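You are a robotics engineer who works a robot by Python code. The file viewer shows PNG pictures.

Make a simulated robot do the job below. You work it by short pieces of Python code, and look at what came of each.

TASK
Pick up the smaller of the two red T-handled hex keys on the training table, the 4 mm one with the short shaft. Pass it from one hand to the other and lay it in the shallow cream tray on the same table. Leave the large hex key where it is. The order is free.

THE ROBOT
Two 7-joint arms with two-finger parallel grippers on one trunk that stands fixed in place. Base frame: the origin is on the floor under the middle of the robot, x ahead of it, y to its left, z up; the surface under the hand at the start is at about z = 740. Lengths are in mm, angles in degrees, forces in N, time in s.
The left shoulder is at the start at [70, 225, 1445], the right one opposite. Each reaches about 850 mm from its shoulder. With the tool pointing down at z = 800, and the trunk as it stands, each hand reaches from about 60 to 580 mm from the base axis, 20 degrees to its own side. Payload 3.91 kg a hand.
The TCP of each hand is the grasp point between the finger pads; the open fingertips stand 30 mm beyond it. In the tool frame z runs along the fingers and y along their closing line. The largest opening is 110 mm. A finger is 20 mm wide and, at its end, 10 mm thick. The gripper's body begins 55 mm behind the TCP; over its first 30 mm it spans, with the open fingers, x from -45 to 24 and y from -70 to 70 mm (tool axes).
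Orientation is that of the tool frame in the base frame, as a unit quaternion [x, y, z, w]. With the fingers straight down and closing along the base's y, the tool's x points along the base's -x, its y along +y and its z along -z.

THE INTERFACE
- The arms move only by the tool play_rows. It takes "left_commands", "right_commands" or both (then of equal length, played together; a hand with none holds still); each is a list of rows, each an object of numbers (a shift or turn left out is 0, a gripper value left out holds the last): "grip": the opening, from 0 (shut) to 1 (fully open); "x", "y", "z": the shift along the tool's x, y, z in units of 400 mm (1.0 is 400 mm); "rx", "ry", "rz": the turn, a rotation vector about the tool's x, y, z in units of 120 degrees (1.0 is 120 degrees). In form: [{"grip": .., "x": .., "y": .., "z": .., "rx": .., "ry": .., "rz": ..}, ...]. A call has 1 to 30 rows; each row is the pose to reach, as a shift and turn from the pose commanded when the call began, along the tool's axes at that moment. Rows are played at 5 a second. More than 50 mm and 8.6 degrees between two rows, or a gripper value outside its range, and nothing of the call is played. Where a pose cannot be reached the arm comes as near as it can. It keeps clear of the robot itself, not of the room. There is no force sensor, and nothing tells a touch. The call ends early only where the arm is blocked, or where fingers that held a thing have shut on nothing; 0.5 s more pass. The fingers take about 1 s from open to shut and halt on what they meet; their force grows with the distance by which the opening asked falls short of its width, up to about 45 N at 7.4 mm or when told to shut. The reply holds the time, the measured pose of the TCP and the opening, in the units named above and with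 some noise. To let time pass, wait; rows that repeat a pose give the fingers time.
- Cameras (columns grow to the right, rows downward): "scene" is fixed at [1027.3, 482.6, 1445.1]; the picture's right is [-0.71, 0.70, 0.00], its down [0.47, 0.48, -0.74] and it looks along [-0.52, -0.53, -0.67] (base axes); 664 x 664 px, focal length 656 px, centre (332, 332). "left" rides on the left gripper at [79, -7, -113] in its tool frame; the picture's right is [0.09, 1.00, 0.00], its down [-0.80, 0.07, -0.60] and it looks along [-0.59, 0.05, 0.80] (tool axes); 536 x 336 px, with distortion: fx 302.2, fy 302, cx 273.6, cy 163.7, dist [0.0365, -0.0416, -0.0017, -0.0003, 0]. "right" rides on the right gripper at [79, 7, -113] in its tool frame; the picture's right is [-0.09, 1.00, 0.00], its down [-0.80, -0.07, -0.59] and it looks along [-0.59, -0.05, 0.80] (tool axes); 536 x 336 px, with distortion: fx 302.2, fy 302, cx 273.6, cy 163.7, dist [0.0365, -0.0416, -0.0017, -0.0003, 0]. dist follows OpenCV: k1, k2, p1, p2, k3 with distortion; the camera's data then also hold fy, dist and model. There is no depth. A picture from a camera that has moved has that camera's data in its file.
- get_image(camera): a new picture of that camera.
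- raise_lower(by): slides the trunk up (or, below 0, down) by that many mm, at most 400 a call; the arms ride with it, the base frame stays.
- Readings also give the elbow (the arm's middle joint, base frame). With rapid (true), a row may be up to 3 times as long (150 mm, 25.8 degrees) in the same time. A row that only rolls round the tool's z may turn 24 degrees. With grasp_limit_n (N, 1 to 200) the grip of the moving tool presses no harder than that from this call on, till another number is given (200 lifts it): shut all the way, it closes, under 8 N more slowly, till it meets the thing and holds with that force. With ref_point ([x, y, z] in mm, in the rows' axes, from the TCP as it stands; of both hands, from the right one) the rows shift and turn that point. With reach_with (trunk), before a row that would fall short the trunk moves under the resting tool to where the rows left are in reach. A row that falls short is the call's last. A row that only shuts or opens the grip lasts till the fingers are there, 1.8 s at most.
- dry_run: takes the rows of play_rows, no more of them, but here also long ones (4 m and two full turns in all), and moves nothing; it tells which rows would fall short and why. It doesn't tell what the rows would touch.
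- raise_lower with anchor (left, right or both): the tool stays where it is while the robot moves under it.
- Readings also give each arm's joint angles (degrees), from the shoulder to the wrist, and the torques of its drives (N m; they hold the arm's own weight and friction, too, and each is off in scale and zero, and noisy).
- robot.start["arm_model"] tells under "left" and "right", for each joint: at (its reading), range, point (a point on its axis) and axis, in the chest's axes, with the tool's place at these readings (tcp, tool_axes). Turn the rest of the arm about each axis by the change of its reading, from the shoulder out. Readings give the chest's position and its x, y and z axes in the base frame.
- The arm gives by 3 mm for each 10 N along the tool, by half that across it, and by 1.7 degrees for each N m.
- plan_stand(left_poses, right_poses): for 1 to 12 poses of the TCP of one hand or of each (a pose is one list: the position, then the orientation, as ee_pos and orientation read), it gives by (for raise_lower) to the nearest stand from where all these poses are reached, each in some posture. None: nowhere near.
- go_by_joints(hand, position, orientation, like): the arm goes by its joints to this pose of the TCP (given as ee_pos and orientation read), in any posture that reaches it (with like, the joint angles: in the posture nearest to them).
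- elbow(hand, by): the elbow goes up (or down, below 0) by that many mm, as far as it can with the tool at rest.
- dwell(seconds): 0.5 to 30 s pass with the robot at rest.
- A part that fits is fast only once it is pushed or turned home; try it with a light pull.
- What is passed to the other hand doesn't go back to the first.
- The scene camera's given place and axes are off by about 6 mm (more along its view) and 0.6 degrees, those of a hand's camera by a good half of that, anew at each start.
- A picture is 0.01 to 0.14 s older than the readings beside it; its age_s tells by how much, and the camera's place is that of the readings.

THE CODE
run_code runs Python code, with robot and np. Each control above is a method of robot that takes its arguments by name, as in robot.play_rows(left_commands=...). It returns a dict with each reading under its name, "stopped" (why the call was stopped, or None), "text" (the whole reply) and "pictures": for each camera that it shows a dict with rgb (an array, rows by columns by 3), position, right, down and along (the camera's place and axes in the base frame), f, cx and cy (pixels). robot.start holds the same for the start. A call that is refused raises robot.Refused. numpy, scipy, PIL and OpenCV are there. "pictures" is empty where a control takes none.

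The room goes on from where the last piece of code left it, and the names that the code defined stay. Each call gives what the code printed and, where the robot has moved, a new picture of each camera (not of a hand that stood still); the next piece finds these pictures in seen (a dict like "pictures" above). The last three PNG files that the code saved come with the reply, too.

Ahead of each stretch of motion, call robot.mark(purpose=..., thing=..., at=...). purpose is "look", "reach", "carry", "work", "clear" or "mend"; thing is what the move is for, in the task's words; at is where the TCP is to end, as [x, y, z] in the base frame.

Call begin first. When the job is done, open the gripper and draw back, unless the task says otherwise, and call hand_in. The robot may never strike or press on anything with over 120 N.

Request:
begin()

```text
The code runs in /workdir/runs/start0.
clock: 0.0
left_ee_pos: [347.3, 141.2, 1008.6]
left_orientation: [-0.001, 1.0, 0.0, -0.001]
left_opening: 109.9
left_joint angles: [-17.5, 0.9, -11.3, 117.9, -13.7, -100.8, 24.5]
left_joint torques: [3.79, -1.54, -1.72, 7.75, -0.03, 0.04, 0.0]
left_elbow: [-0.8, 224.0, 1156.9]
right_ee_pos: [510.9, -155.2, 960.2]
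right_orientation: [-0.001, 1.0, -0.001, 0.0]
right_opening: 110.2
right_joint angles: [12.3, -1.9, -6.7, 80.0, -11.0, -92.4, 17.9]
right_joint torques: [12.74, -1.37, 0.27, 8.51, 0.05, 0.01, 0.0]
right_elbow: [152.6, -215.9, 1159.3]
trunk travel left (down, up): [-940.0, 0.0]
chest position: [4.1, 0.2, 1444.8]
chest axes: [[1.0, -0.0002, -0.0028], [0.0002, 1.0, 0.0], [0.0028, 0.0, 1.0]]
at 0 s; pictures: scene, right, left
```

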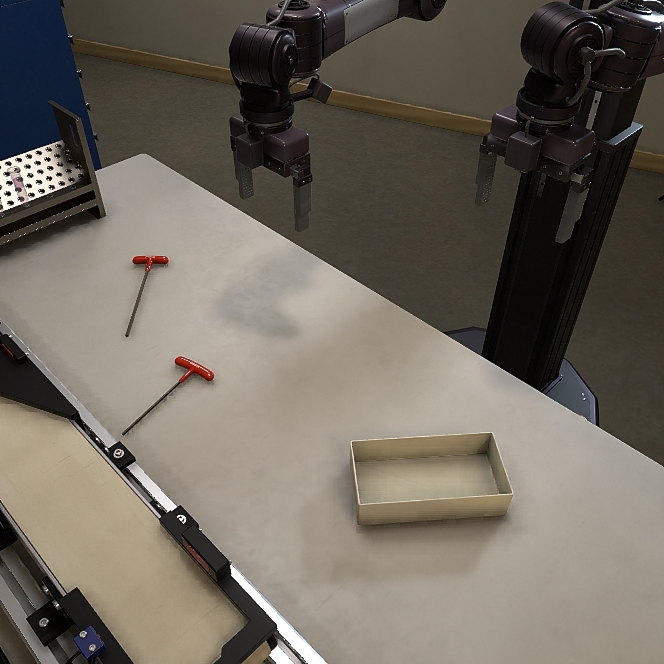

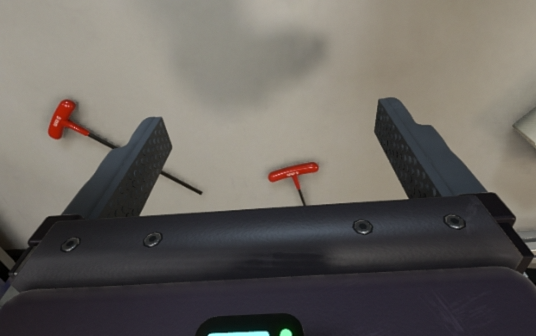

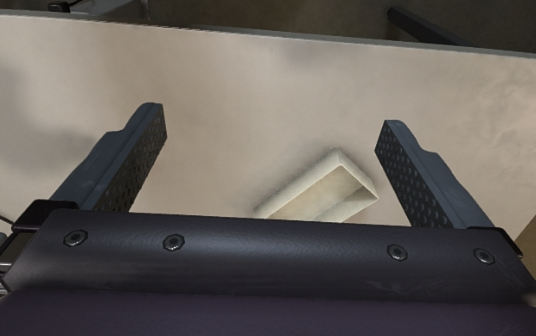

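```python
import cv2, json
from PIL import Image
from scipy.spatial.transform import Rotation as R
S=robot.start
print(S.keys())
for k,p in S['pictures'].items():
    print(k,{a:b for a,b in p.items() if a!='rgb'})
print(S['arm_model'])
def crop(p,box,s,name):
    im=Image.fromarray(p['rgb']).crop(box); im=im.resize((im.width*s,im.height*s),Image.BICUBIC); im.save(name)
P=S['pictures']
crop(P['scene'],(100,240,240,450),5,'a.png')
crop(P['right'],(30,80,340,220),4,'b.png')
crop(P['scene'],(330,410,530,540),5,'c.png')
```

```text
dict_keys(['stopped', 'text', 'clock', 'left_ee_pos', 'left_orientation', 'left_opening', 'left_joint angles', 'left_joint torques', 'left_elbow', 'right_ee_pos', 'right_orientation', 'right_opening', 'right_joint angles', 'right_joint torques', 'right_elbow', 'trunk travel left (down, up)', 'chest position', 'chest axes', 'pictures', 'arm_model'])
scene {'position': array([1027.3,  482.6, 1445.1]), 'right': array([-0.712 ,  0.7022,  0.    ]), 'down': array([ 0.4695,  0.4761, -0.7436]), 'along': array([-0.5222, -0.5294, -0.6687]), 'f': 655.6, 'cx': 332.0, 'cy': 332.0, 'age_s': 0.044}
right {'position': array([ 431.4, -148. , 1071.9]), 'right': array([ 0.0889,  0.9961, -0.0012]), 'down': array([ 0.8013, -0.0708,  0.5941]), 'along': array([ 0.5917, -0.0537, -0.8043]), 'f': 302.2, 'cx': 273.6, 'cy': 163.7, 'fy': 302.0, 'dist': array([ 0.0365, -0.0416, -0.0017, -0.0003,  0.    ]), 'model': 'radial', 'age_s': 0.032}
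left {'position': array([ 268.4,  135.5, 1120.2]), 'right': array([-8.710e-02,  9.962e-01,  7.000e-04]), 'down': array([0.8013, 0.0696, 0.5942]), 'along': array([ 0.5918,  0.0523, -0.8044]), 'f': 302.2, 'cx': 273.6, 'cy': 163.7, 'fy': 302.0, 'dist': array([ 0.0365, -0.0416, -0.0017, -0.0003,  0.    ]), 'model': 'radial', 'age_s': 0.033}
{'left': {'at': [-17.49, 0.91, -11.31, 117.94, -13.69, -100.81, 24.51], 'range': [[-66.0, 170.0], [-23.0, 147.0], [-147.0, 147.0], [2.0, 144.0], [-84.0, 84.0], [-115.0, 115.0], [-172.0, 172.0]], 'point': [[66.0, 155.0, 0.4], [66.0, 225.0, 0.4], [39.2, 226.4, -85.5], [-4.6, 225.8, -291.9], [274.1, 172.8, -258.3], [341.1, 142.2, -244.0], [341.3, 142.2, -299.0]], 'axis': [[0.0, -1.0, 0.0], [0.9546, 0.0, -0.2979], [0.2978, -0.0159, 0.9545], [-0.1919, -0.9805, 0.0436], [-0.175, 0.0779, 0.9815], [-0.415, -0.9098, -0.0018], [-0.0045, 0.0, 1.0]], 'slides': [False, False, False, False, False, False, False], 'tcp': [341.9, 142.2, -434.0], 'tool_axes': [[-1.0, 0.0002, -0.0045], [0.0002, 1.0, 0.0], [0.0045, 0.0, -1.0]]}, 'right': {'at': [12.26, -1.92, -6.72, 80.02, -10.96, -92.37, 17.93], 'range': [[-66.0, 170.0], [-23.0, 147.0], [-147.0, 147.0], [2.0, 144.0], [-84.0, 84.0], [-115.0, 115.0], [-172.0, 172.0]], 'point': [[66.0, -155.0, 0.4], [66.0, -225.0, 0.4], [85.4, -222.0, -87.5], [149.9, -212.6, -288.1], [433.4, -177.9, -295.3], [504.7, -154.8, -291.8], [504.9, -154.8, -346.8]], 'axis': [[0.0, -1.0, 0.0], [-0.9766, 0.0, -0.2151], [0.215, 0.0335, -0.976], [0.1215, -0.9926, -0.0073], [0.0437, 0.0127, -0.999], [0.3077, -0.9515, 0.0014], [0.0045, 0.0, -1.0]], 'slides': [False, False, False, False, False, False, False], 'tcp': [505.5, -154.8, -481.8], 'tool_axes': [[-1.0, 0.0002, -0.0045], [0.0002, 1.0, 0.0], [0.0045, 0.0, -1.0]]}}
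at 0 s; pictures: a.png, b.png, c.png
```

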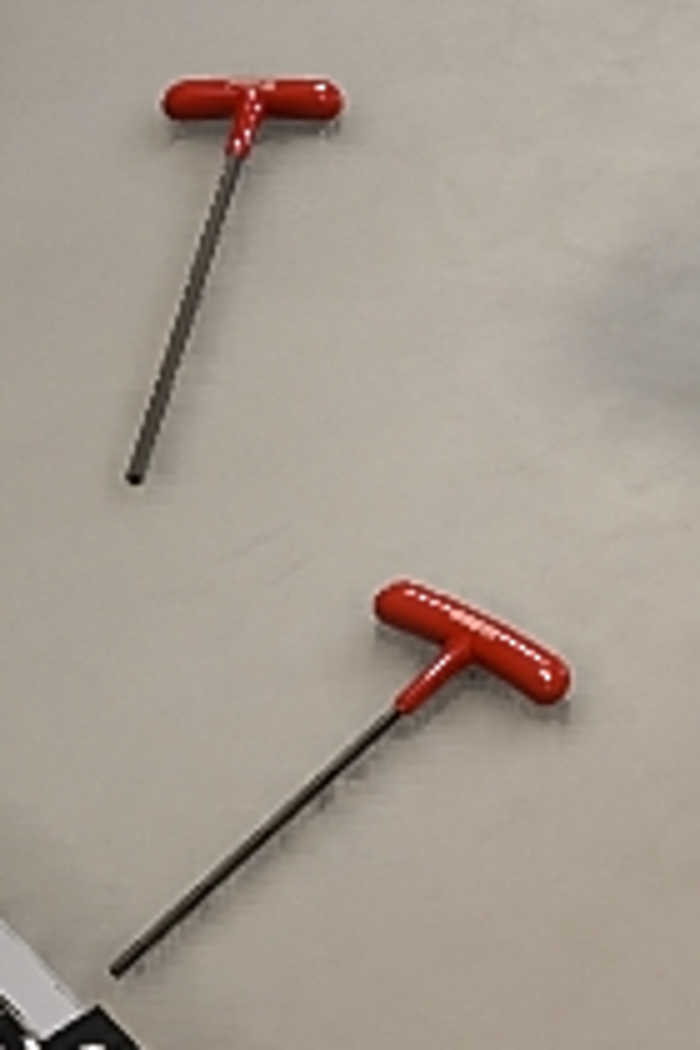

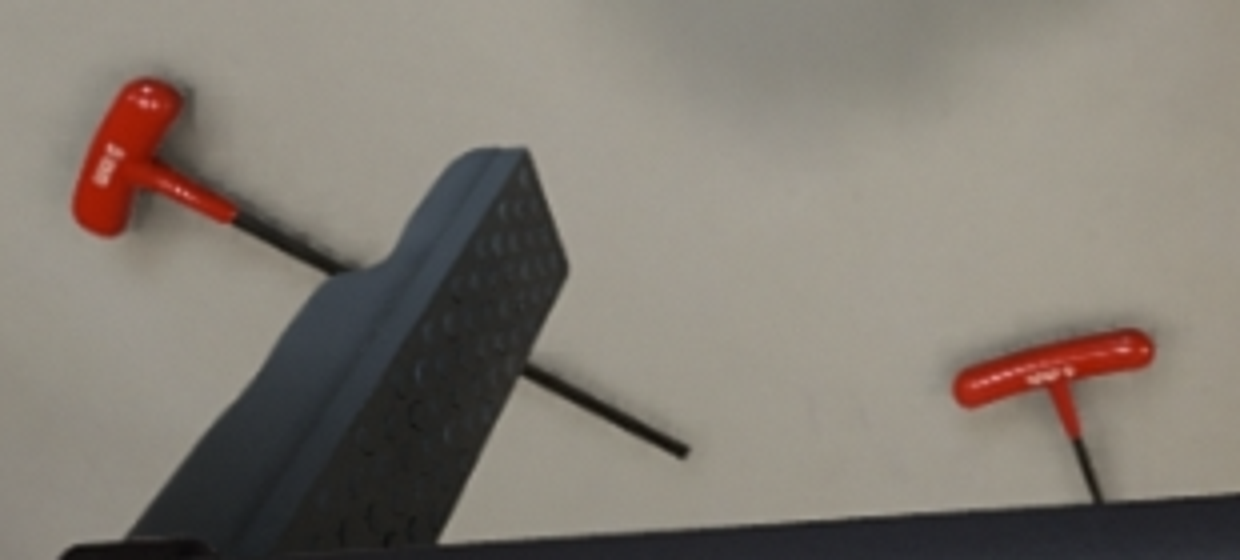

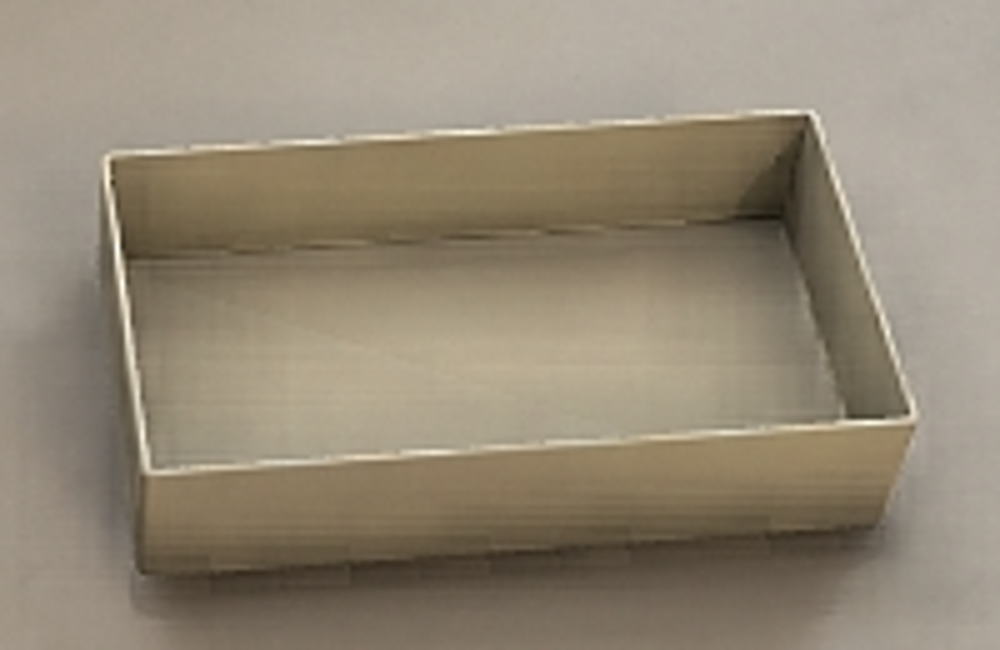

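```python
np.set_printoptions(precision=1,suppress=True)
def ray(p,u,v):
    if 'dist' in p:
        K=np.array([[p['f'],0,p['cx']],[0,p['fy'],p['cy']],[0,0,1]])
        x,y=cv2.undistortPoints(np.array([[[u,v]]],float),K,np.array(p['dist']))[0,0]
    else: x,y=(u-p['cx'])/p['f'],(v-p['cy'])/p['f']
    d=p['along']+x*p['right']+y*p['down']
    return np.array(p['position'],float),d/np.linalg.norm(d)
def onz(p,u,v,z):
    o,d=ray(p,u,v); return o+d*(z-o[2])/d[2]
def tri(*obs):
    A=np.zeros((3,3));b=np.zeros(3);rs=[ray(*o) for o in obs]
    for o,d in rs:
        M=np.eye(3)-np.outer(d,d);A+=M;b+=M@o
    X=np.linalg.solve(A,b)
    return X,[round(float(np.linalg.norm(np.cross(X-o,d))),1) for o,d in rs]
def proj(p,X):
    X=np.atleast_2d(X)-p['position']
    C=np.stack([X@p['right'],X@p['down'],X@p['along']],1)
    K=np.array([[p['f'],0,p['cx']],[0,p.get('fy',p['f']),p['cy']],[0,0,1]])
    return cv2.projectPoints(C,np.zeros(3),np.zeros(3),K,np.array(p.get('dist',np.zeros(5))))[0][:,0]
sc,rc,lc=P['scene'],P['right'],P['left']
a=lambda x,y:(100+x/5-.5,240+y/5-.5)
b=lambda x,y:(30+x/4-.5,80+y/4-.5)
c=lambda x,y:(330+x/5-.5,410+y/5-.5)
print('A tip',tri((sc,*a(134,480)),(rc,*b(686,454))))
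print('A neck',tri((sc,*a(236,155)),(rc,*b(234,214))))
print('A mid',tri((sc,*a(253,97)),(rc,*b(118,160))))
print('B neck',tri((sc,*a(402,707)),(rc,*b(1075,437))))
print('B end1',tri((sc,*a(395,602)),(rc,*b(972,388))))
print('B end2',tri((sc,*a(549,682)),(rc,*b(1134,348))))
for n,q,z in [('Atip',(134,480),743),('Amid',(253,97),749),('Btip',(113,973),742),('Bneck',(402,707),746),('Bmid',(475,632),748),('Be1',(377,593),748),('Be2',(568,692),748)]:
    print(n,onz(sc,*a(*q),z))
print('tray')
print(tri((sc,*c(812,113)),(lc,338,149)),tri((sc,*c(915,418)),(lc,378,198)))
for q in [(142,573),(880,525)]: print(onz(sc,*c(*q),740))
for q in [(107,158),(812,113),(915,418),(148,473)]: print(onz(sc,*c(*q),780))
crop(lc,(240,135,400,235),6,'c.png')
crop(rc,(260,150,330,210),12,'b.png')
```

```text
A tip (array([ 719.1, -284.2,  747. ]), [6.3, 6.3])
A neck (array([ 605.9, -398.9,  752.4]), [7.8, 7.8])
A mid (array([ 583.6, -423.1,  754. ]), [7.2, 7.2])
B neck (array([ 717.5, -141.8,  751.5]), [4.2, 4.2])
B end1 (array([ 693.5, -177.3,  751.8]), [5.9, 5.9])
B end2 (array([ 680.3, -120.6,  750.9]), [4.2, 4.2])
Atip [ 718.  -297.3  743. ]
Amid [ 579.3 -441.1  749. ]
Btip [ 829.1 -126.9  742. ]
Bneck [ 716.4 -151.5  746. ]
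Bmid [ 683.7 -160.2  748. ]
Be1 [ 695.  -194.9  748. ]
Be2 [ 678.9 -120.4  748. ]
tray
(array([491.2, 240.8, 774.9]), [3.1, 3.1]) (array([562.1, 315.2, 789.3]), [1.5, 1.5])
[699.  194.6 740. ]
[560.3 312.7 740. ]
[637.4 121.8 780. ]
[496.6 239.9 780. ]
[556.4 311.5 780. ]
[697.5 193.6 780. ]
at 0 s; pictures: c.png, b.png
```

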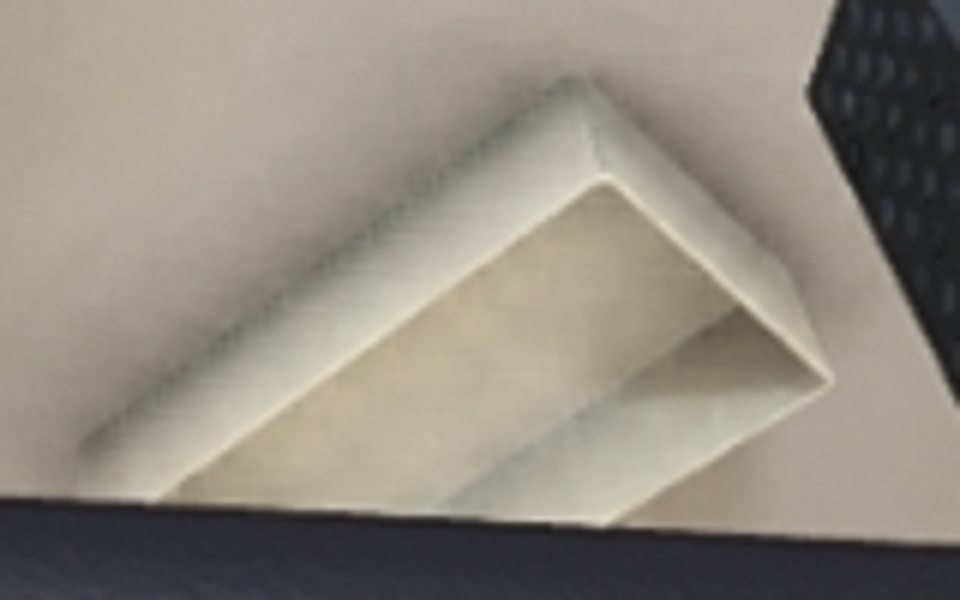

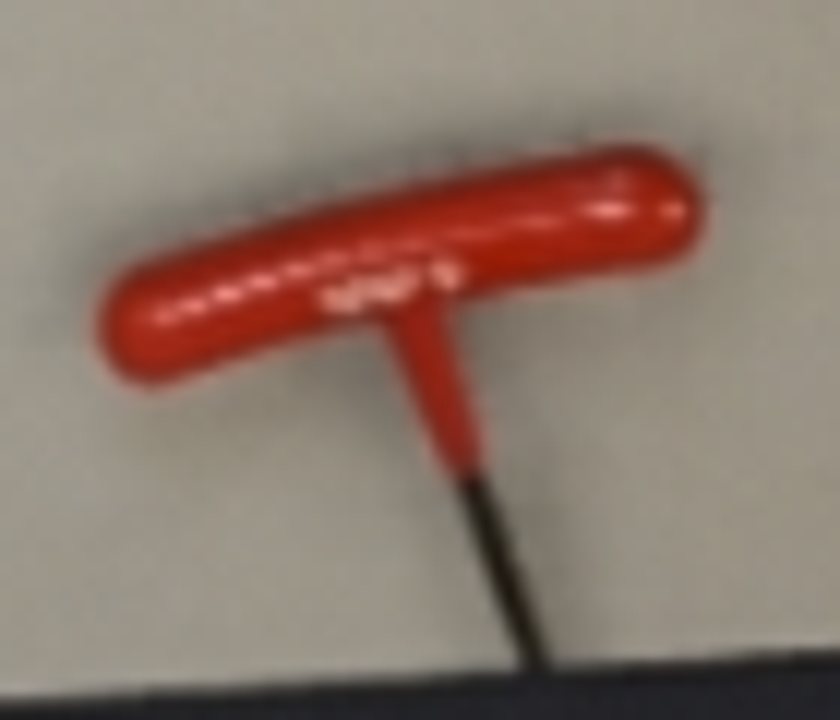

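```python
def ori(yaw,tilt):
    # yaw: heading the fingers lean toward (tool -x); tilt: lean from vertical
    return R.from_euler('z',yaw,degrees=True)*R.from_euler('y',-tilt,degrees=True)*R.from_quat([0,1,0,0])
def pose(p,r): return list(map(float,p))+list(map(float,r.as_quat()))
for t in (10,15,20,25,30):
    r=ori(13,t); tip=np.array([709,-146,747.]); p=tip-r.apply([0,0,30])
    print(t,p,robot.plan_stand(right_poses=[pose(p,r)])['text'])
def tool(rd,h): return np.array(rd[h+'_ee_pos'],float),R.from_quat(rd[h+'_orientation'])
def overlay(p,pts,box,s,name):
    im=Image.fromarray(p['rgb']).crop(box); im=np.array(im.resize((im.width*s,im.height*s),Image.BICUBIC))
    im=(255*(im/255.)**0.7).astype(np.uint8)
    if len(pts):
      for u,v in proj(p,np.array(pts)):
        cv2.circle(im,(int(round((u+.5-box[0])*s)),int(round((v+.5-box[1])*s))),3,(0,255,0),-1)
    Image.fromarray(im).save(name)
def tips(rd,h):
    p,r=tool(rd,h);o=rd[h+'_opening']/2
    return [p+r.apply([x,y,30]) for x in(-10,10) for y in(-o,o)]
overlay(sc,tips(S,'right'),(215,110,335,245),7,'a.png')
overlay(sc,tips(S,'left'),(465,120,605,255),7,'b.png')
overlay(rc,tips(S,'right'),(90,70,470,230),4,'c.png')
```

```text
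10 [ 703.9 -147.2  776.5] by: -400.0
15 [ 701.4 -147.7  776. ] by: -500.0
20 [ 699.  -148.3  775.2] by: -500.0
25 [ 696.6 -148.9  774.2] by: -500.0
30 [ 694.4 -149.4  773. ] by: -500.0
at 0 s; pictures: scene, a.png, b.png, c.png
```

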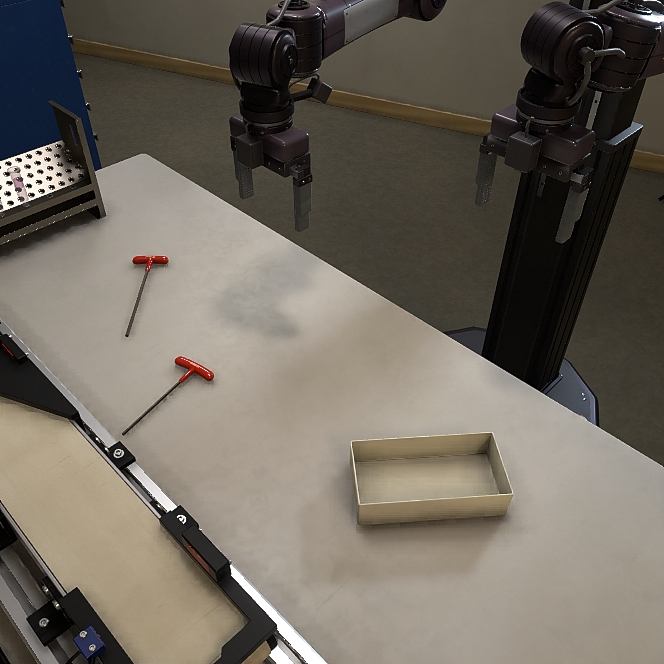

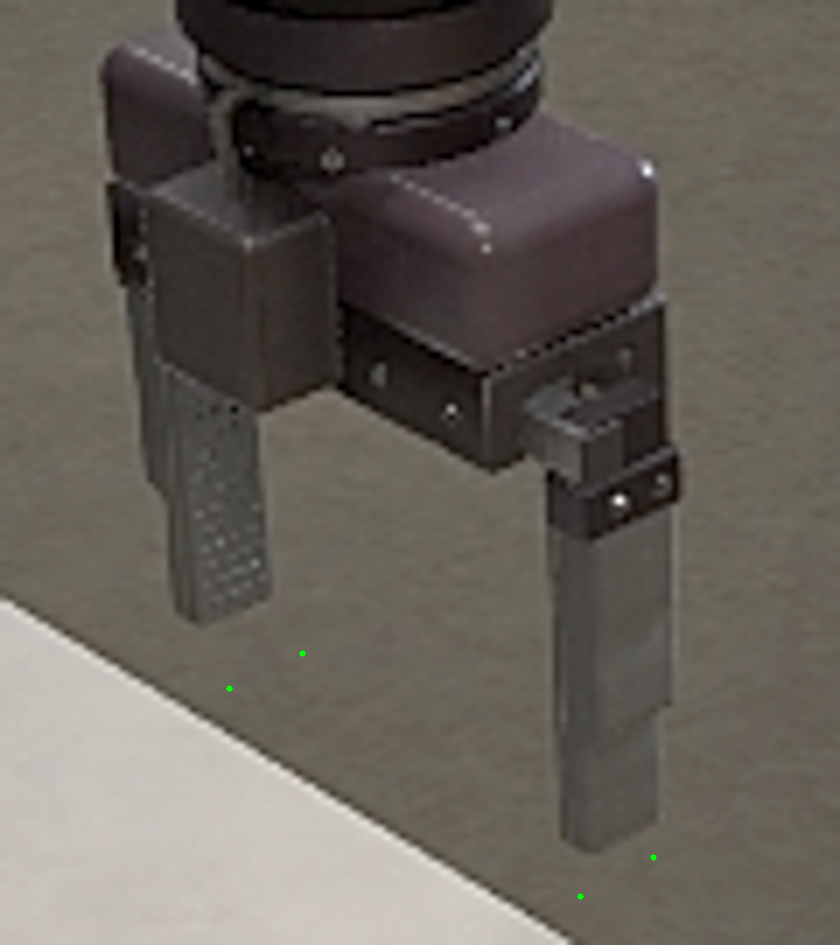

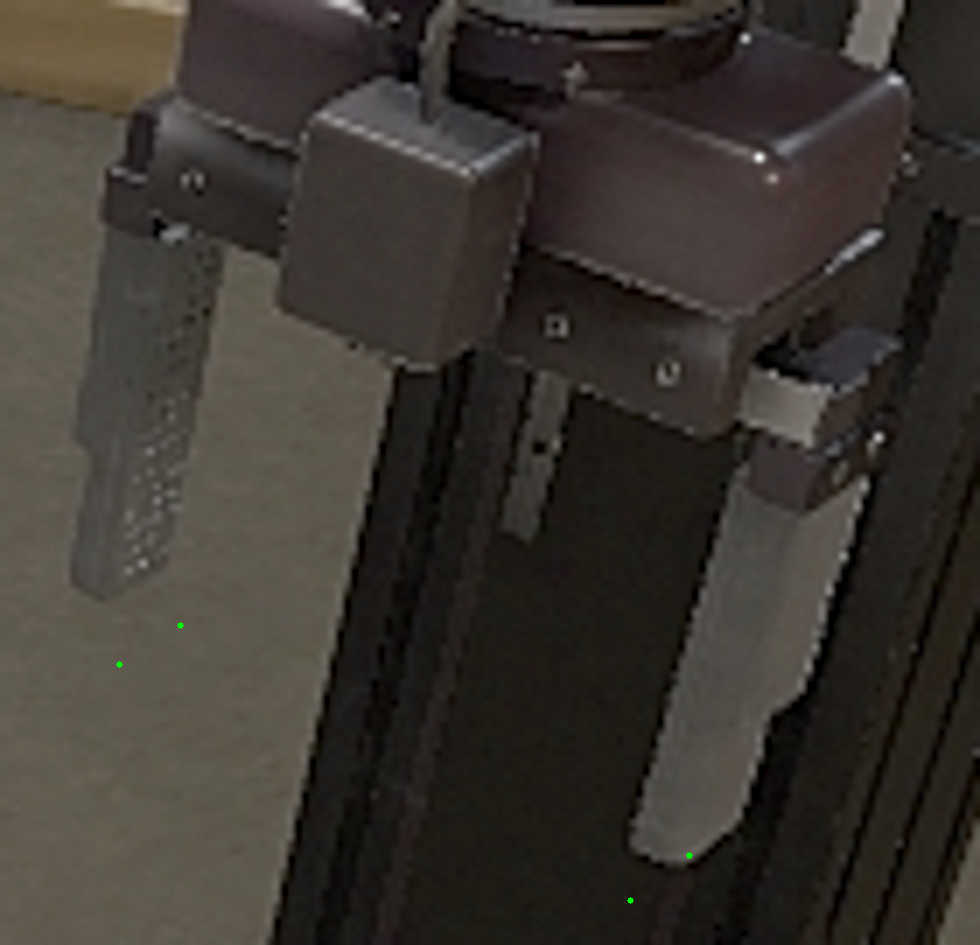

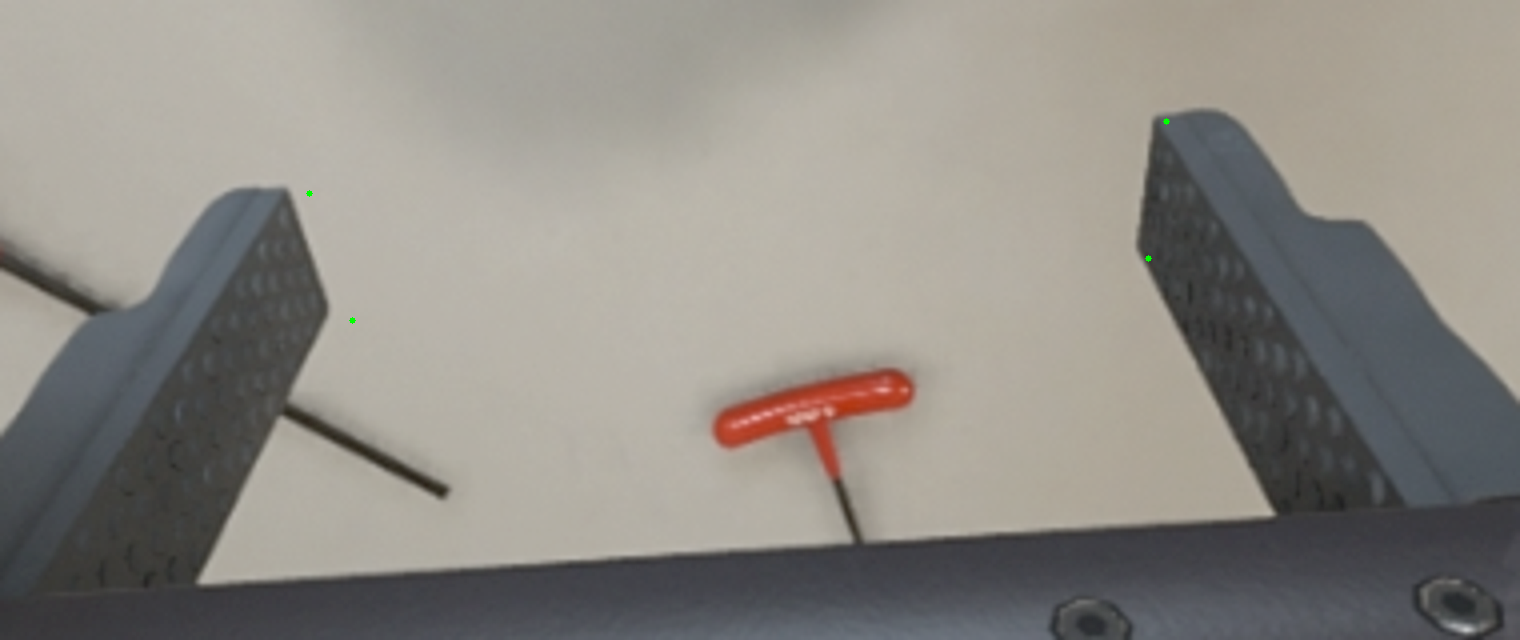

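```python
overlay(lc,tips(S,'left'),(90,70,470,230),4,'c.png')
from scipy.optimize import least_squares
AM=S['arm_model']
def fk(h,q,dz=0,allp=False):
    m=AM[h];Rt=R.identity();t=np.zeros(3);pts=[]
    for i in range(7):
        pt=np.array(m['point'][i]);ax=np.array(m['axis'][i]);ax=ax/np.linalg.norm(ax)
        pts.append(Rt.apply(pt)+t)
        Ri=R.from_rotvec(ax*np.radians(q[i]-m['at'][i]))
        t=t+Rt.apply(pt-Ri.apply(pt));Rt=Rt*Ri
    C=R.from_matrix(np.array(S['chest axes']).T);c0=np.array(S['chest position'])+[0,0,dz]
    p=C.apply(Rt.apply(m['tcp'])+t)+c0; r=C*Rt*R.from_matrix(np.array(m['tool_axes']).T)
    return (p,r,C.apply(np.array(pts))+c0) if allp else (p,r)
def ik(h,p,r,dz,q0=None):
    m=AM[h];rg=np.array(m['range']);q0=np.array(m['at'] if q0 is None else q0)
    def f(q):
        pp,rr=fk(h,q,dz);return np.r_[pp-p,np.degrees((rr*r.inv()).as_rotvec())*3,(q-q0)*0.02]
    s=least_squares(f,np.clip(q0,rg[:,0]+3.1,rg[:,1]-3.1),bounds=(rg[:,0]+3,rg[:,1]-3));return s.x,round(float(np.linalg.norm(s.fun[:6])),1)
print(fk('right',S['right_joint angles'])[0])
for dz in(-150,-200,-250,-300):
    for t in(15,20,25):
        r=ori(13,t);p=np.array([709,-146,747.])-r.apply([0,0,30]);print(dz,t,ik('right',p,r,dz))
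    print('  anchor L',ik('left',*tool(S,'left'),dz),' R',ik('right',*tool(S,'right'),dz))
def row(p0,r0,p,r,g=None):
    d=r0.inv().apply(np.array(p)-p0)/400; w=np.degrees((r0.inv()*r).as_rotvec())/120
    o=dict(zip(['x','y','z','rx','ry','rz'],map(float,np.r_[d,w])))
    if g is not None:o['grip']=float(g)
    return o
r=ori(13,20);p=np.array([709,-146,747.])-r.apply([0,0,30])
print(robot.dry_run(right_commands=[row(*tool(S,'right'),p,r)])['text'])
```

```text
[ 508.4 -155.   961.7]
-150 15 (array([ 55.7,  -5.5,  -1.3,   7.1,  -0.1, -45.7,  -7.9]), 11.9)
-150 20 (array([ 54.6,  -5.3,  -0.6,   7.6,  -0.7, -42.3,  -8.3]), 1.9)
-150 25 (array([ 44. ,  -2.3,  -8.1,  25.2,  -8.3, -43.8,   2.3]), 0.0)
  anchor L (array([ -15.3,    4.5,  -16.2,  138.7,    0. , -112. ,   16.9]), 36.6)  R (array([  16.1,   -2.5,   -8.7,   98.5,   -0.1, -112. ,    9. ]), 9.7)
-200 15 (array([ 50.7,  -3.5,  -6.3,  24.6,  -8.5, -60. ,   2. ]), 0.1)
-200 20 (array([ 43.4,  -2. ,  -7.4,  36. , -10.8, -58.9,   4.6]), 0.0)
-200 25 (array([ 38.1,  -0.8,  -7.9,  43.5, -11.6, -55.8,   5.7]), 0.0)
  anchor L (array([ -12.5,    3.7,  -16.4,  141. ,    0. , -112. ,   16.9]), 61.9)  R (array([  16. ,   -2.4,   -8.7,  105.3,   -0. , -112. ,    8.9]), 32.3)
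-250 15 (array([ 46.3,  -2.7,  -5.6,  40.1, -12.4, -71.1,   5.3]), 0.0)
-250 20 (array([ 40.9,  -1.7,  -5.9,  48. , -13.5, -68.4,   6.4]), 0.0)
-250 25 (array([ 36.3,  -0.8,  -6.2,  54.1, -14. , -64.8,   7.1]), 0.0)
  anchor L (array([  -7.6,    2.2,  -16.7,  141. ,   -0. , -112. ,   16.9]), 93.4)  R (array([  16.8,   -2.5,   -8.7,  111. ,   -0. , -112. ,    8.9]), 54.0)
-300 15 (array([ 45.7,  -3.1,  -3.7,  49. , -14.3, -79.6,   6.3]), 0.0)
-300 20 (array([ 40.8,  -2.4,  -3.8,  55.9, -15.3, -76.6,   7.1]), 0.0)
-300 25 (array([ 36.5,  -1.7,  -4.1,  61.6, -15.9, -72.7,   7.7]), 0.0)
  anchor L (array([  -2. ,    0.6,  -16.8,  141. ,    0. , -112. ,   17. ]), 124.6)  R (array([  18.6,   -2.8,   -8.6,  115.5,    0. , -112. ,    8.9]), 75.1)
right hand would fall short: row 1 (row 1: the arm is stretched; short by 104.0 mm and 9.0 degrees; the last pose is in reach with the trunk moved by -150.0 mm; with reach_with the robot looks for a place from which the rows are in reach)
at 0 s; pictures: scene, c.png
```

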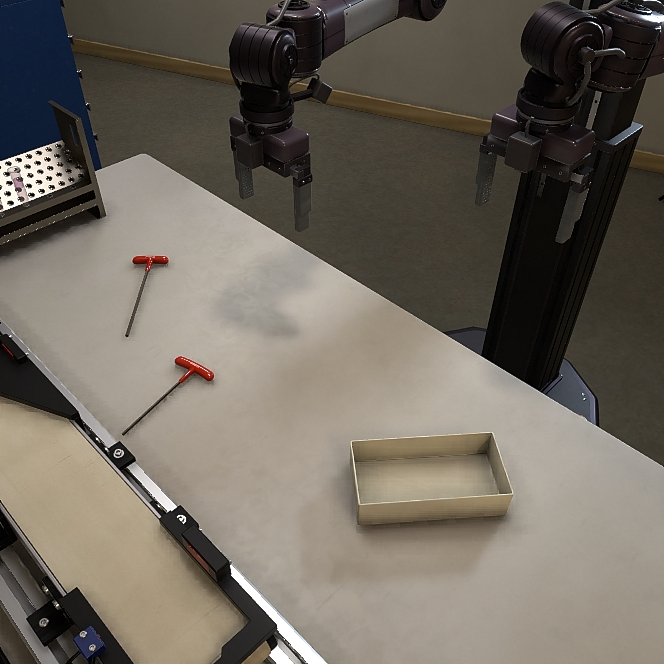

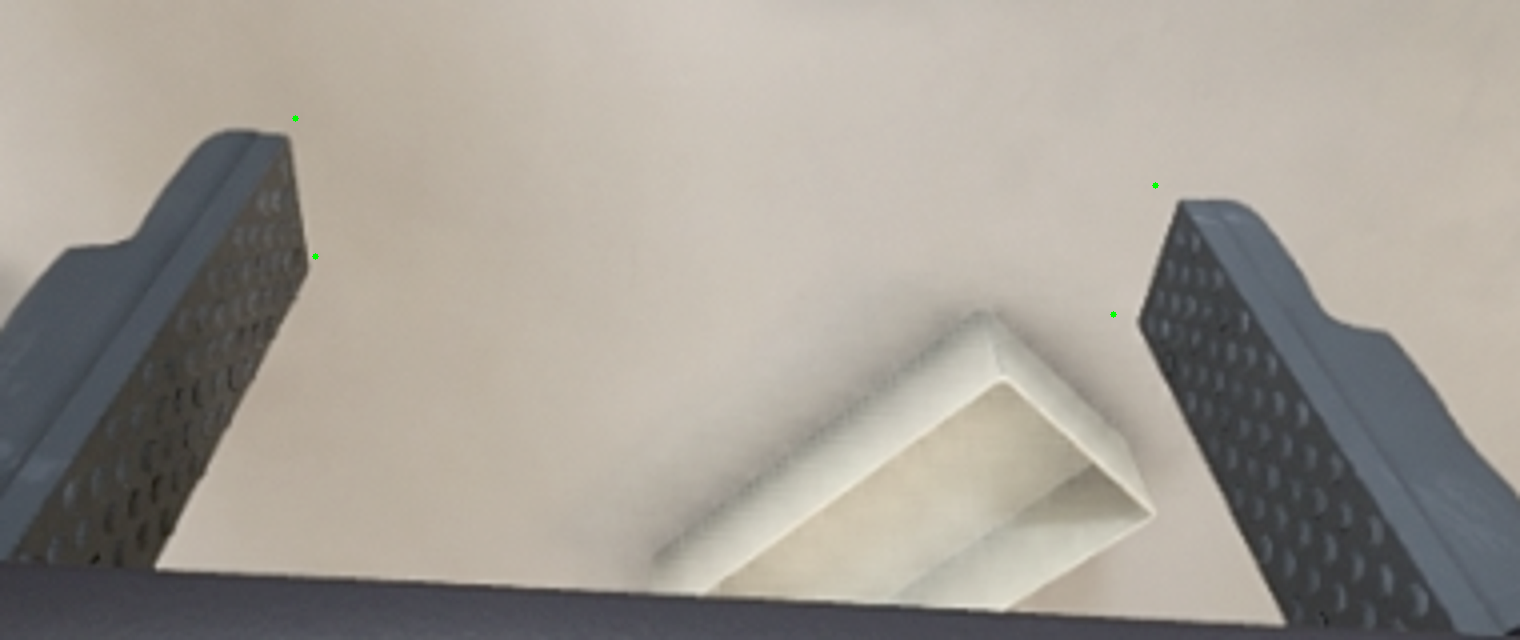

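```python
def px(box,s): return lambda x,y:(box[0]+x/s-.5,box[1]+y/s-.5)
def corr(p,x):
    M=np.stack([p['right'],p['down'],p['along']],1)
    M2=M@R.from_rotvec(np.radians(x[3:6])).as_matrix()
    q=dict(p);q['position']=p['position']+M@x[:3];q['right'],q['down'],q['along']=M2.T;return q
KN=[];OB=[]
tr,tl=tips(S,'right'),tips(S,'left')  # order: (-x,-y),(-x,+y),(+x,-y),(+x,+y)
f=px((90,70),4)
for X,q in zip(tr,[(329,310),(1137,247),(286,188),(1155,116)]):KN.append((rc,'right',X,f(*q),0.6))
for X,q in zip(tl,[(309,268),(1138,324),(290,136),(1181,200)]):KN.append((lc,'left',X,f(*q),0.6))
f=px((215,110),7)
KN+= [(sc,'scene',tr[0],f(200,627),.6),(sc,'scene',tr[2],f(272,597),.6),(sc,'scene',tr[1],f(560,838),.6)]
f=px((465,120),7)
KN+= [(sc,'scene',tl[0],f(103,601),.6),(sc,'scene',tl[2],f(165,567),.6),(sc,'scene',tl[1],f(628,845),.6)]
def ob(n,*l):
    for p,cam,uv in l:OB.append((p,cam,n,uv,0.6))
ob('Atip',(sc,'scene',a(134,480)),(rc,'right',b(686,454)))
ob('Aneck',(sc,'scene',a(236,155)),(rc,'right',b(234,214)))
ob('Bneck',(sc,'scene',a(402,707)),(rc,'right',b(1075,437)))
ob('Be1',(sc,'scene',a(395,602)),(rc,'right',b(972,388)))
ob('Be2',(sc,'scene',a(549,682)),(rc,'right',b(1134,348)))
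f=px((240,135),6)
ob('T1',(sc,'scene',c(812,113)),(lc,'left',f(606,177)))
ob('T2',(sc,'scene',c(915,418)),(lc,'left',f(832,380)))
def ba():
    global CAL,PT
    names=sorted({o[2] for o in OB});cams=['scene','right','left']
    X0=[tri(*[(o[0],*o[3]) for o in OB if o[2]==n])[0] for n in names]
    sig=np.r_[4,4,7,.4,.4,.4, 2,2,3,.22,.22,.22, 2,2,3,.22,.22,.22]
    def F(x):
        C={k:x[6*i:6*i+6] for i,k in enumerate(cams)};Q=dict(zip(names,x[18:].reshape(-1,3)))
        r=[x[:18]/sig]
        for p,k,X,uv,s in KN:r.append((proj(corr(p,C[k]),X)[0]-uv)/s)
        for p,k,n,uv,s in OB:r.append((proj(corr(p,C[k]),Q[n])[0]-uv)/s)
        return np.concatenate(r)
    s=least_squares(F,np.r_[np.zeros(18),np.ravel(X0)])
    CAL={k:s.x[6*i:6*i+6] for i,k in enumerate(cams)};PT=dict(zip(names,s.x[18:].reshape(-1,3)))
    sd=np.sqrt(np.diag(np.linalg.inv(s.jac.T@s.jac)))[18:].reshape(-1,3)
    for k in CAL:print(k,np.round(CAL[k],2).tolist())
    for n,d in zip(names,sd):print(n,PT[n],d)
    print('res',s.fun[18:])
ba()
scc=corr(sc,CAL['scene'])
print(onz(scc,*a(113,973),742))
```

```text
scene [-3.02, 1.55, 8.69, -0.52, 0.45, 0.07]
right [2.36, 0.25, 1.83, -0.2, -0.04, -0.07]
left [-1.93, -2.39, 5.46, 0.04, 0.17, 0.16]
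Aneck [ 606.7 -392.6  746.4] [1.  1.8 1.8]
Atip [ 720.1 -278.3  742.4] [1.1 1.3 1.5]
Be1 [ 695.5 -171.9  746.4] [1.  1.1 1.4]
Be2 [ 682.8 -115.2  745.5] [1.  1.  1.3]
Bneck [ 719.6 -136.4  746.7] [1.  1.1 1.4]
T1 [506.4 248.1 782.4] [1.  0.8 1.3]
T2 [564.3 317.6 781.7] [1.2 0.9 1.4]
res [ 1.   1.3 -0.2  1.9  0.  -1.6 -0.4 -1.5  0.8  1.7 -1.1  2.  -0.  -2.3
 -0.3 -1.1 -0.1  0.5  0.1 -0.6 -1.2  0.2  1.2  0.9  1.2 -0.4 -0.8 -0.7
  0.1  0.1 -0.1  0.1  0.5  0.5 -0.4  0.4 -0.6 -0.3  0.5 -0.5  0.9  0.5
 -0.6  0.7 -0.3 -0.1  0.2 -0.2 -0.6 -0.1  0.6 -0.2 -0.3 -0.   0.4 -0.1]
[ 829.6 -113.5  742. ]
at 0 s; pictures: none, as the robot has not moved
```

```python
from scipy.spatial.transform import Slerp
def ease(s): return 0.35*s+0.65*(s*s*(3-2*s))
def bez(ps,s):
    ps=[np.array(p,float) for p in ps]
    while len(ps)>1: ps=[p*(1-s)+q*s for p,q in zip(ps,ps[1:])]
    return ps[0]
def path(rd,h,ctrl,r1,n,g1=None,rs=(0,1)):
    p0,r0=tool(rd,h);sl=Slerp([0,1],R.concatenate([r0,r1]));g0=min(1,rd[h+'_opening']/110);rows=[]
    for i in range(1,n+1):
        s=ease(i/n);t=ease(float(np.clip((i/n-rs[0])/(rs[1]-rs[0]),0,1)))
        rows.append(row(p0,r0,bez([p0]+list(ctrl),s),sl(min(t,1)),None if g1 is None else g0+(g1-g0)*min(1,1.3*i/n)))
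    return rows
rg=ori(12,20); u=np.array([np.cos(np.radians(12)),np.sin(np.radians(12)),0])
tipc=np.array([719.6,-136.4,745.])-6*u
pg=tipc-rg.apply([0,0,30]); pre=pg+[0,0,48]-6*u
print(pg,pre,ik('right',pre,rg,-200),ik('right',pg,rg,-200))
for h,p,r in [('right',[560,-38,870],ori(90,20)),('left',[560,38,870],ori(-90,20)),('left',[592,236,775],ori(-40,20))]: print(h,ik(h,np.array(p),r,-200))
rows=path(S,'right',[pre+[0,0,200]],rg,8,0.33)
d=robot.dry_run(right_commands=rows);print(d['text'])
if 'fall short' not in d['text'] or 'no row' in d['text']:
    robot.mark(purpose='reach',thing='small red T-handled hex key',at=pre.tolist())
    r1=robot.play_rows(right_commands=rows);print(r1['text'])
    if r1['stopped'] is None and r1['right_ee_pos'][2]>1010:
        r2=robot.raise_lower(by=-200);print(r2['text'])
```

```text
[ 703.7 -139.8  773.2] [ 697.8 -141.   821.2] (array([ 40.8,  -2.2,  -7.1,  47.5, -12.4, -67.9,   7.6]), 0.0) (array([ 45.6,  -3. ,  -8.2,  31.9,  -9.2, -57.1,   5.2]), 0.0)
right (array([  24.3,  -20. ,    1. ,   77.2,    6.9, -100. ,  -89.7]), 0.1)
left (array([  24.3,  -20. ,    1. ,   77.2,    7. , -100. ,  -89.7]), 0.1)
left (array([ 22.3,   1.3,  16.4,  67.2, -43.7, -73.2, -12.6]), 0.0)
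every row is in reach
clock: 3.0
left_ee_pos: [347.0, 141.2, 1009.1]
left_orientation: [-0.001, 1.0, 0.0, -0.001]
left_opening: 109.9
left_joint angles: [-17.6, 0.9, -11.3, 118.2, -13.7, -100.9, 24.5]
left_joint torques: [3.73, -1.8, -1.81, 7.82, -0.01, 0.0, 0.0]
left_elbow: [-1.3, 226.2, 1154.1]
right_ee_pos: [696.0, -140.9, 1022.4]
right_orientation: [-0.102, 0.979, 0.019, 0.173]
right_opening: 35.3
right_joint angles: [39.3, -1.9, -7.2, 50.5, -13.3, -69.1, 8.7]
right_joint torques: [19.1, -1.06, 0.8, 8.98, 0.12, 0.26, 0.03]
right_elbow: [276.7, -210.5, 1224.5]
right joints allow a turn about the tool's z of: [100.0, -310.0]
trunk travel left (down, up): [-940.0, 0.0]
chest position: [4.3, 0.1, 1444.7]
chest axes: [[1.0, 0.0, -0.0034], [0.0, 1.0, 0.0], [0.0034, 0.0, 1.0]]
clock: 6.0
left_ee_pos: [346.8, 142.8, 809.6]
left_orientation: [-0.001, 1.0, 0.0, -0.001]
left_opening: 109.9
left_joint angles: [-17.5, 0.9, -11.4, 118.1, -13.5, -100.9, 24.4]
left_joint torques: [4.18, -1.1, -1.87, 7.55, -0.03, 0.1, 0.02]
left_elbow: [-2.4, 224.7, 950.6]
right_ee_pos: [695.3, -140.1, 824.5]
right_orientation: [-0.102, 0.979, 0.019, 0.173]
right_opening: 35.3
right_joint angles: [39.5, -1.8, -7.3, 50.4, -13.8, -69.1, 9.2]
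right_joint torques: [19.71, -0.83, 0.66, 8.52, 0.22, 0.43, -0.02]
right_elbow: [276.3, -213.5, 1030.0]
trunk travel left (down, up): [-740.0, 200.0]
chest position: [3.8, -0.7, 1245.1]
chest axes: [[1.0, 0.0, -0.0033], [0.0, 1.0, 0.0], [0.0033, 0.0, 1.0]]
at 6 s; pictures: scene, right, left
```

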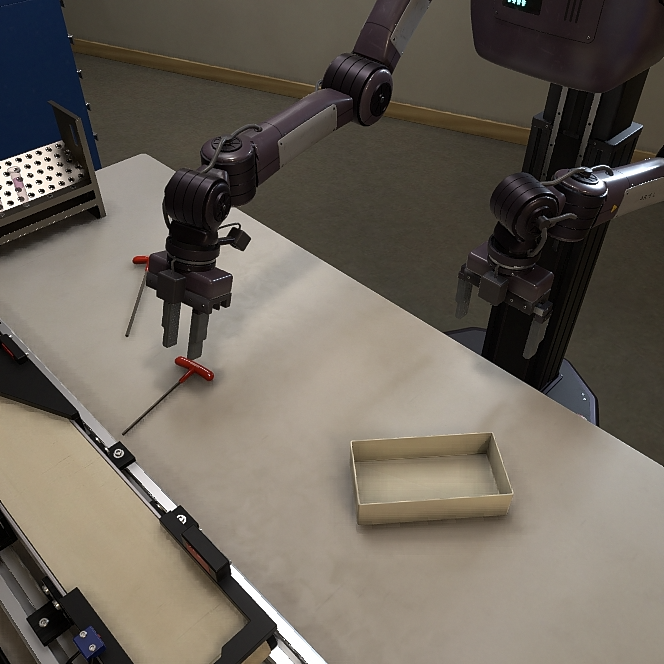

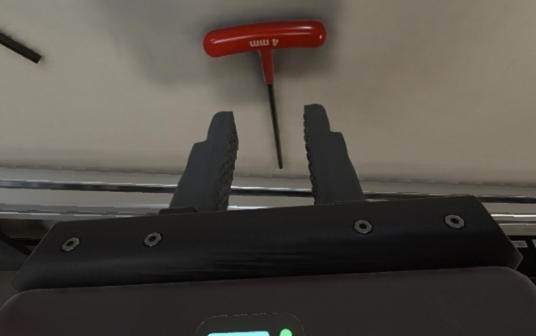

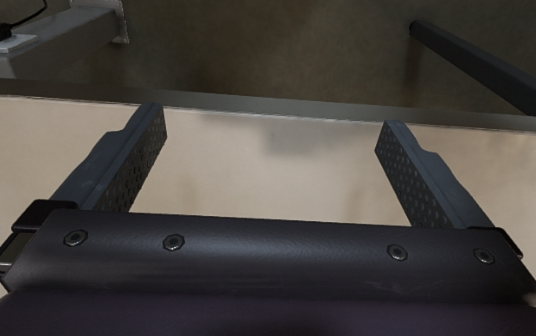

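```python
P2=dict(seen);rc2=P2['right'];sc2=P2['scene']
overlay(corr(rc2,CAL['right']),tips(r2,'right')+[PT['Bneck'],PT['Be1'],PT['Be2']],(190,10,350,180),7,'a.png')
overlay(corr(rc2,CAL['right']),[PT['Atip']],(0,25,70,85),8,'b.png')
overlay(corr(sc2,CAL['scene']),tips(r2,'right'),(110,320,230,445),8,'c.png')
```

```text
at 6 s; pictures: a.png, b.png, c.png
```

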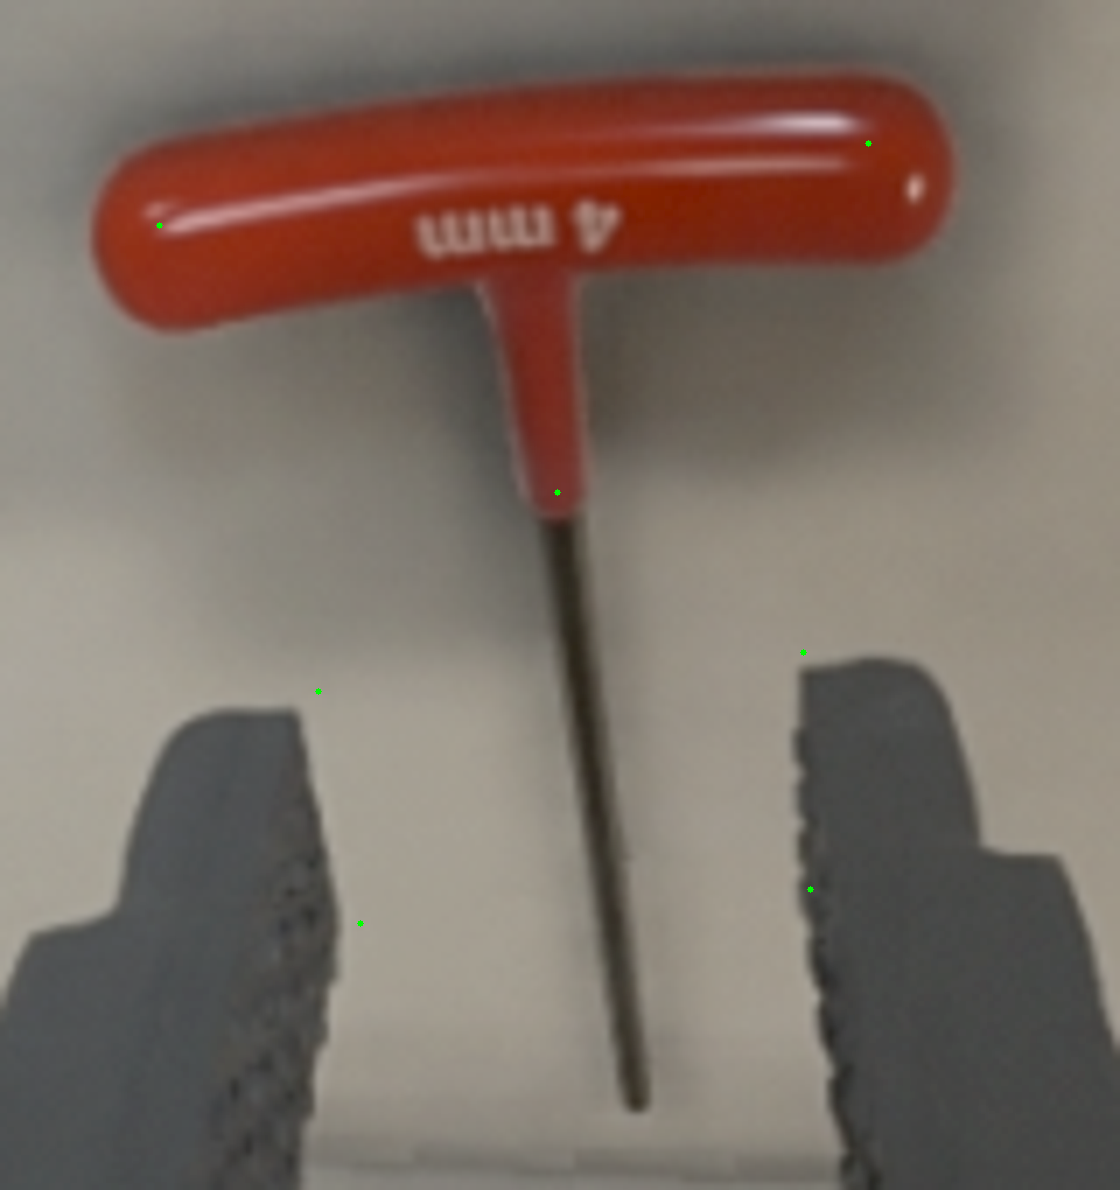

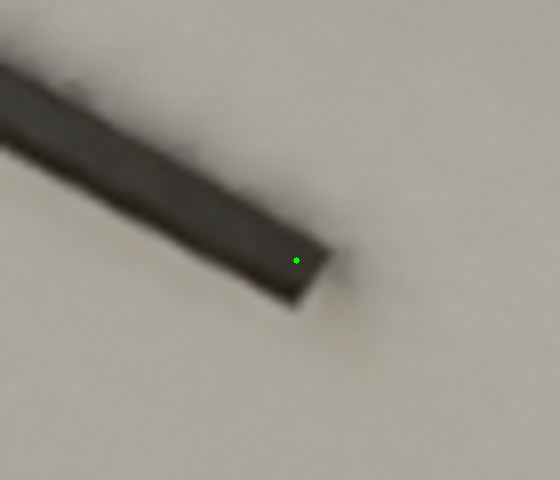

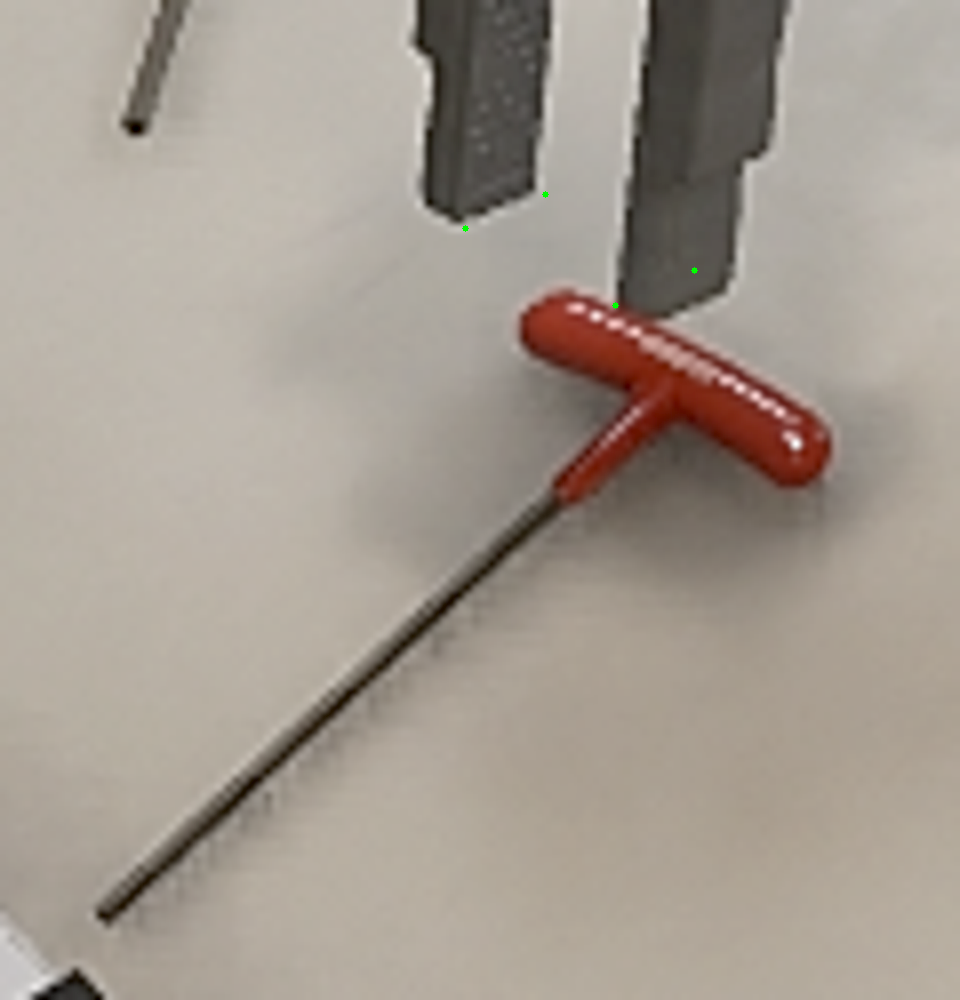

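```python
def tips(rd,h):
    p,r=tool(rd,h);o=rd[h+'_opening']/2+0.9
    return [p+r.apply([x,y,29.5]) for x in(-10,10) for y in(-o,o)]
for rd,pc in((S,rc),(r2,rc2)):
    p,r=tool(rd,'right');print(r.inv().apply(pc['position']-p),1000*r.inv().apply(pc['along']))
KN=[]
tr,tl=tips(S,'right'),tips(S,'left');t2=tips(r2,'right')
f=px((90,70),4)
for X,q in zip(tr,[(329,310),(1137,247),(286,188),(1155,116)]):KN.append((rc,'right',X,f(*q),0.8))
for X,q in zip(tl,[(309,268),(1138,324),(290,136),(1181,200)]):KN.append((lc,'left',X,f(*q),0.8))
f=px((215,110),7)
KN+= [(sc,'scene',tr[0],f(200,627),.6),(sc,'scene',tr[2],f(272,597),.6),(sc,'scene',tr[1],f(560,838),.6)]
f=px((465,120),7)
KN+= [(sc,'scene',tl[0],f(103,601),.6),(sc,'scene',tl[2],f(165,567),.6),(sc,'scene',tl[1],f(628,845),.6)]
f=px((110,320),8)
KN+= [(sc2,'scene',t2[0],f(459,224),.6),(sc2,'scene',t2[2],f(536,190),.6)]
g=px((190,10),7)
KN+= [(rc2,'right',t2[2],g(299,709),.8),(rc2,'right',t2[3],g(801,668),.8)]
ob('Btip',(sc2,'scene',f(102,917)),(rc2,'right',g(637,1106)))
ob('Bneck',(rc2,'right',g(558,500)));ob('Be1',(rc2,'right',g(180,238)));ob('Be2',(rc2,'right',g(866,166)))
ob('Atip',(rc2,'right',px((0,25),8)(308,277)))
ba()
d=PT['Btip']-PT['Bneck'];print(np.degrees(np.arctan2(d[1],d[0])),np.linalg.norm(d))
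q=corr(rc2,CAL['right'])
for uv in [(93,238),(955,165),(515,85),(528,275),(520,178),(497,330),(580,325),(525,480),(588,478)]:print(uv,onz(q,*g(*uv),747))
```

```text
[  79.5    7.1 -111.7] [-591.6  -53.3  804.4]
[  78.9    6.3 -112.1] [-591.3  -54.1  804.6]
scene [-1.82, 3.14, 8.78, -0.4, 0.39, -0.0]
right [2.55, 0.55, -1.11, -0.18, -0.01, -0.05]
left [-1.75, -1.72, 2.59, 0.06, 0.12, 0.12]
Aneck [ 606.3 -393.7  746.4] [0.9 1.5 1.7]
Atip [ 720.  -278.7  743.2] [0.8 0.8 1. ]
Be1 [ 695.2 -170.6  747. ] [0.7 0.4 0.9]
Be2 [ 683.  -114.7  746.4] [0.6 0.4 0.9]
Bneck [ 719.5 -136.   747.2] [0.7 0.4 0.8]
Btip [ 829.7 -112.3  743.5] [0.8 0.6 0.8]
T1 [506.3 248.2 783.4] [1.  0.8 1.3]
T2 [564.2 317.9 782.9] [1.1 0.8 1.4]
res [ 0.   1.6 -0.7  1.9 -0.6  0.1 -1.   0.1  0.5  0.8 -0.7  1.3 -0.  -1.5
 -0.3 -0.4 -0.7  0.2 -0.4 -0.9 -0.5  0.6  0.3  0.7  0.3 -0.6  0.2 -0.
  0.2  0.   0.9  0.3  1.3 -1.8  1.3 -1.7 -0.2 -0.5 -0.4  0.2  0.5  0.5
 -0.3  0.4 -0.6 -0.3  0.2 -0.7  1.6  0.9  0.4  0.4 -0.5 -0.1 -0.   0.3
 -0.5 -0.1  0.5 -0.2 -0.2 -0.   0.2 -0.1 -0.4 -0.3  0.3 -0.2  0.1  0.1
 -0.7  0.3  0.2 -0.2  0.3 -0.2]
12.15807734591443 112.76278440601638
(93, 238) [ 695.8 -177.5  747. ]
(955, 165) [ 681.8 -107.6  747. ]
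(515, 85) [ 678.7 -144.   747. ]
(528, 275) [ 695.5 -141.3  747. ]
(520, 178) [ 686.6 -142.8  747. ]
(497, 330) [ 701.3 -143.4  747. ]
(580, 325) [ 700.  -136.3  747. ]
(525, 480) [ 717.5 -139.4  747. ]
(588, 478) [ 716.7 -133.5  747. ]
at 6 s; pictures: none, as the robot has not moved
```

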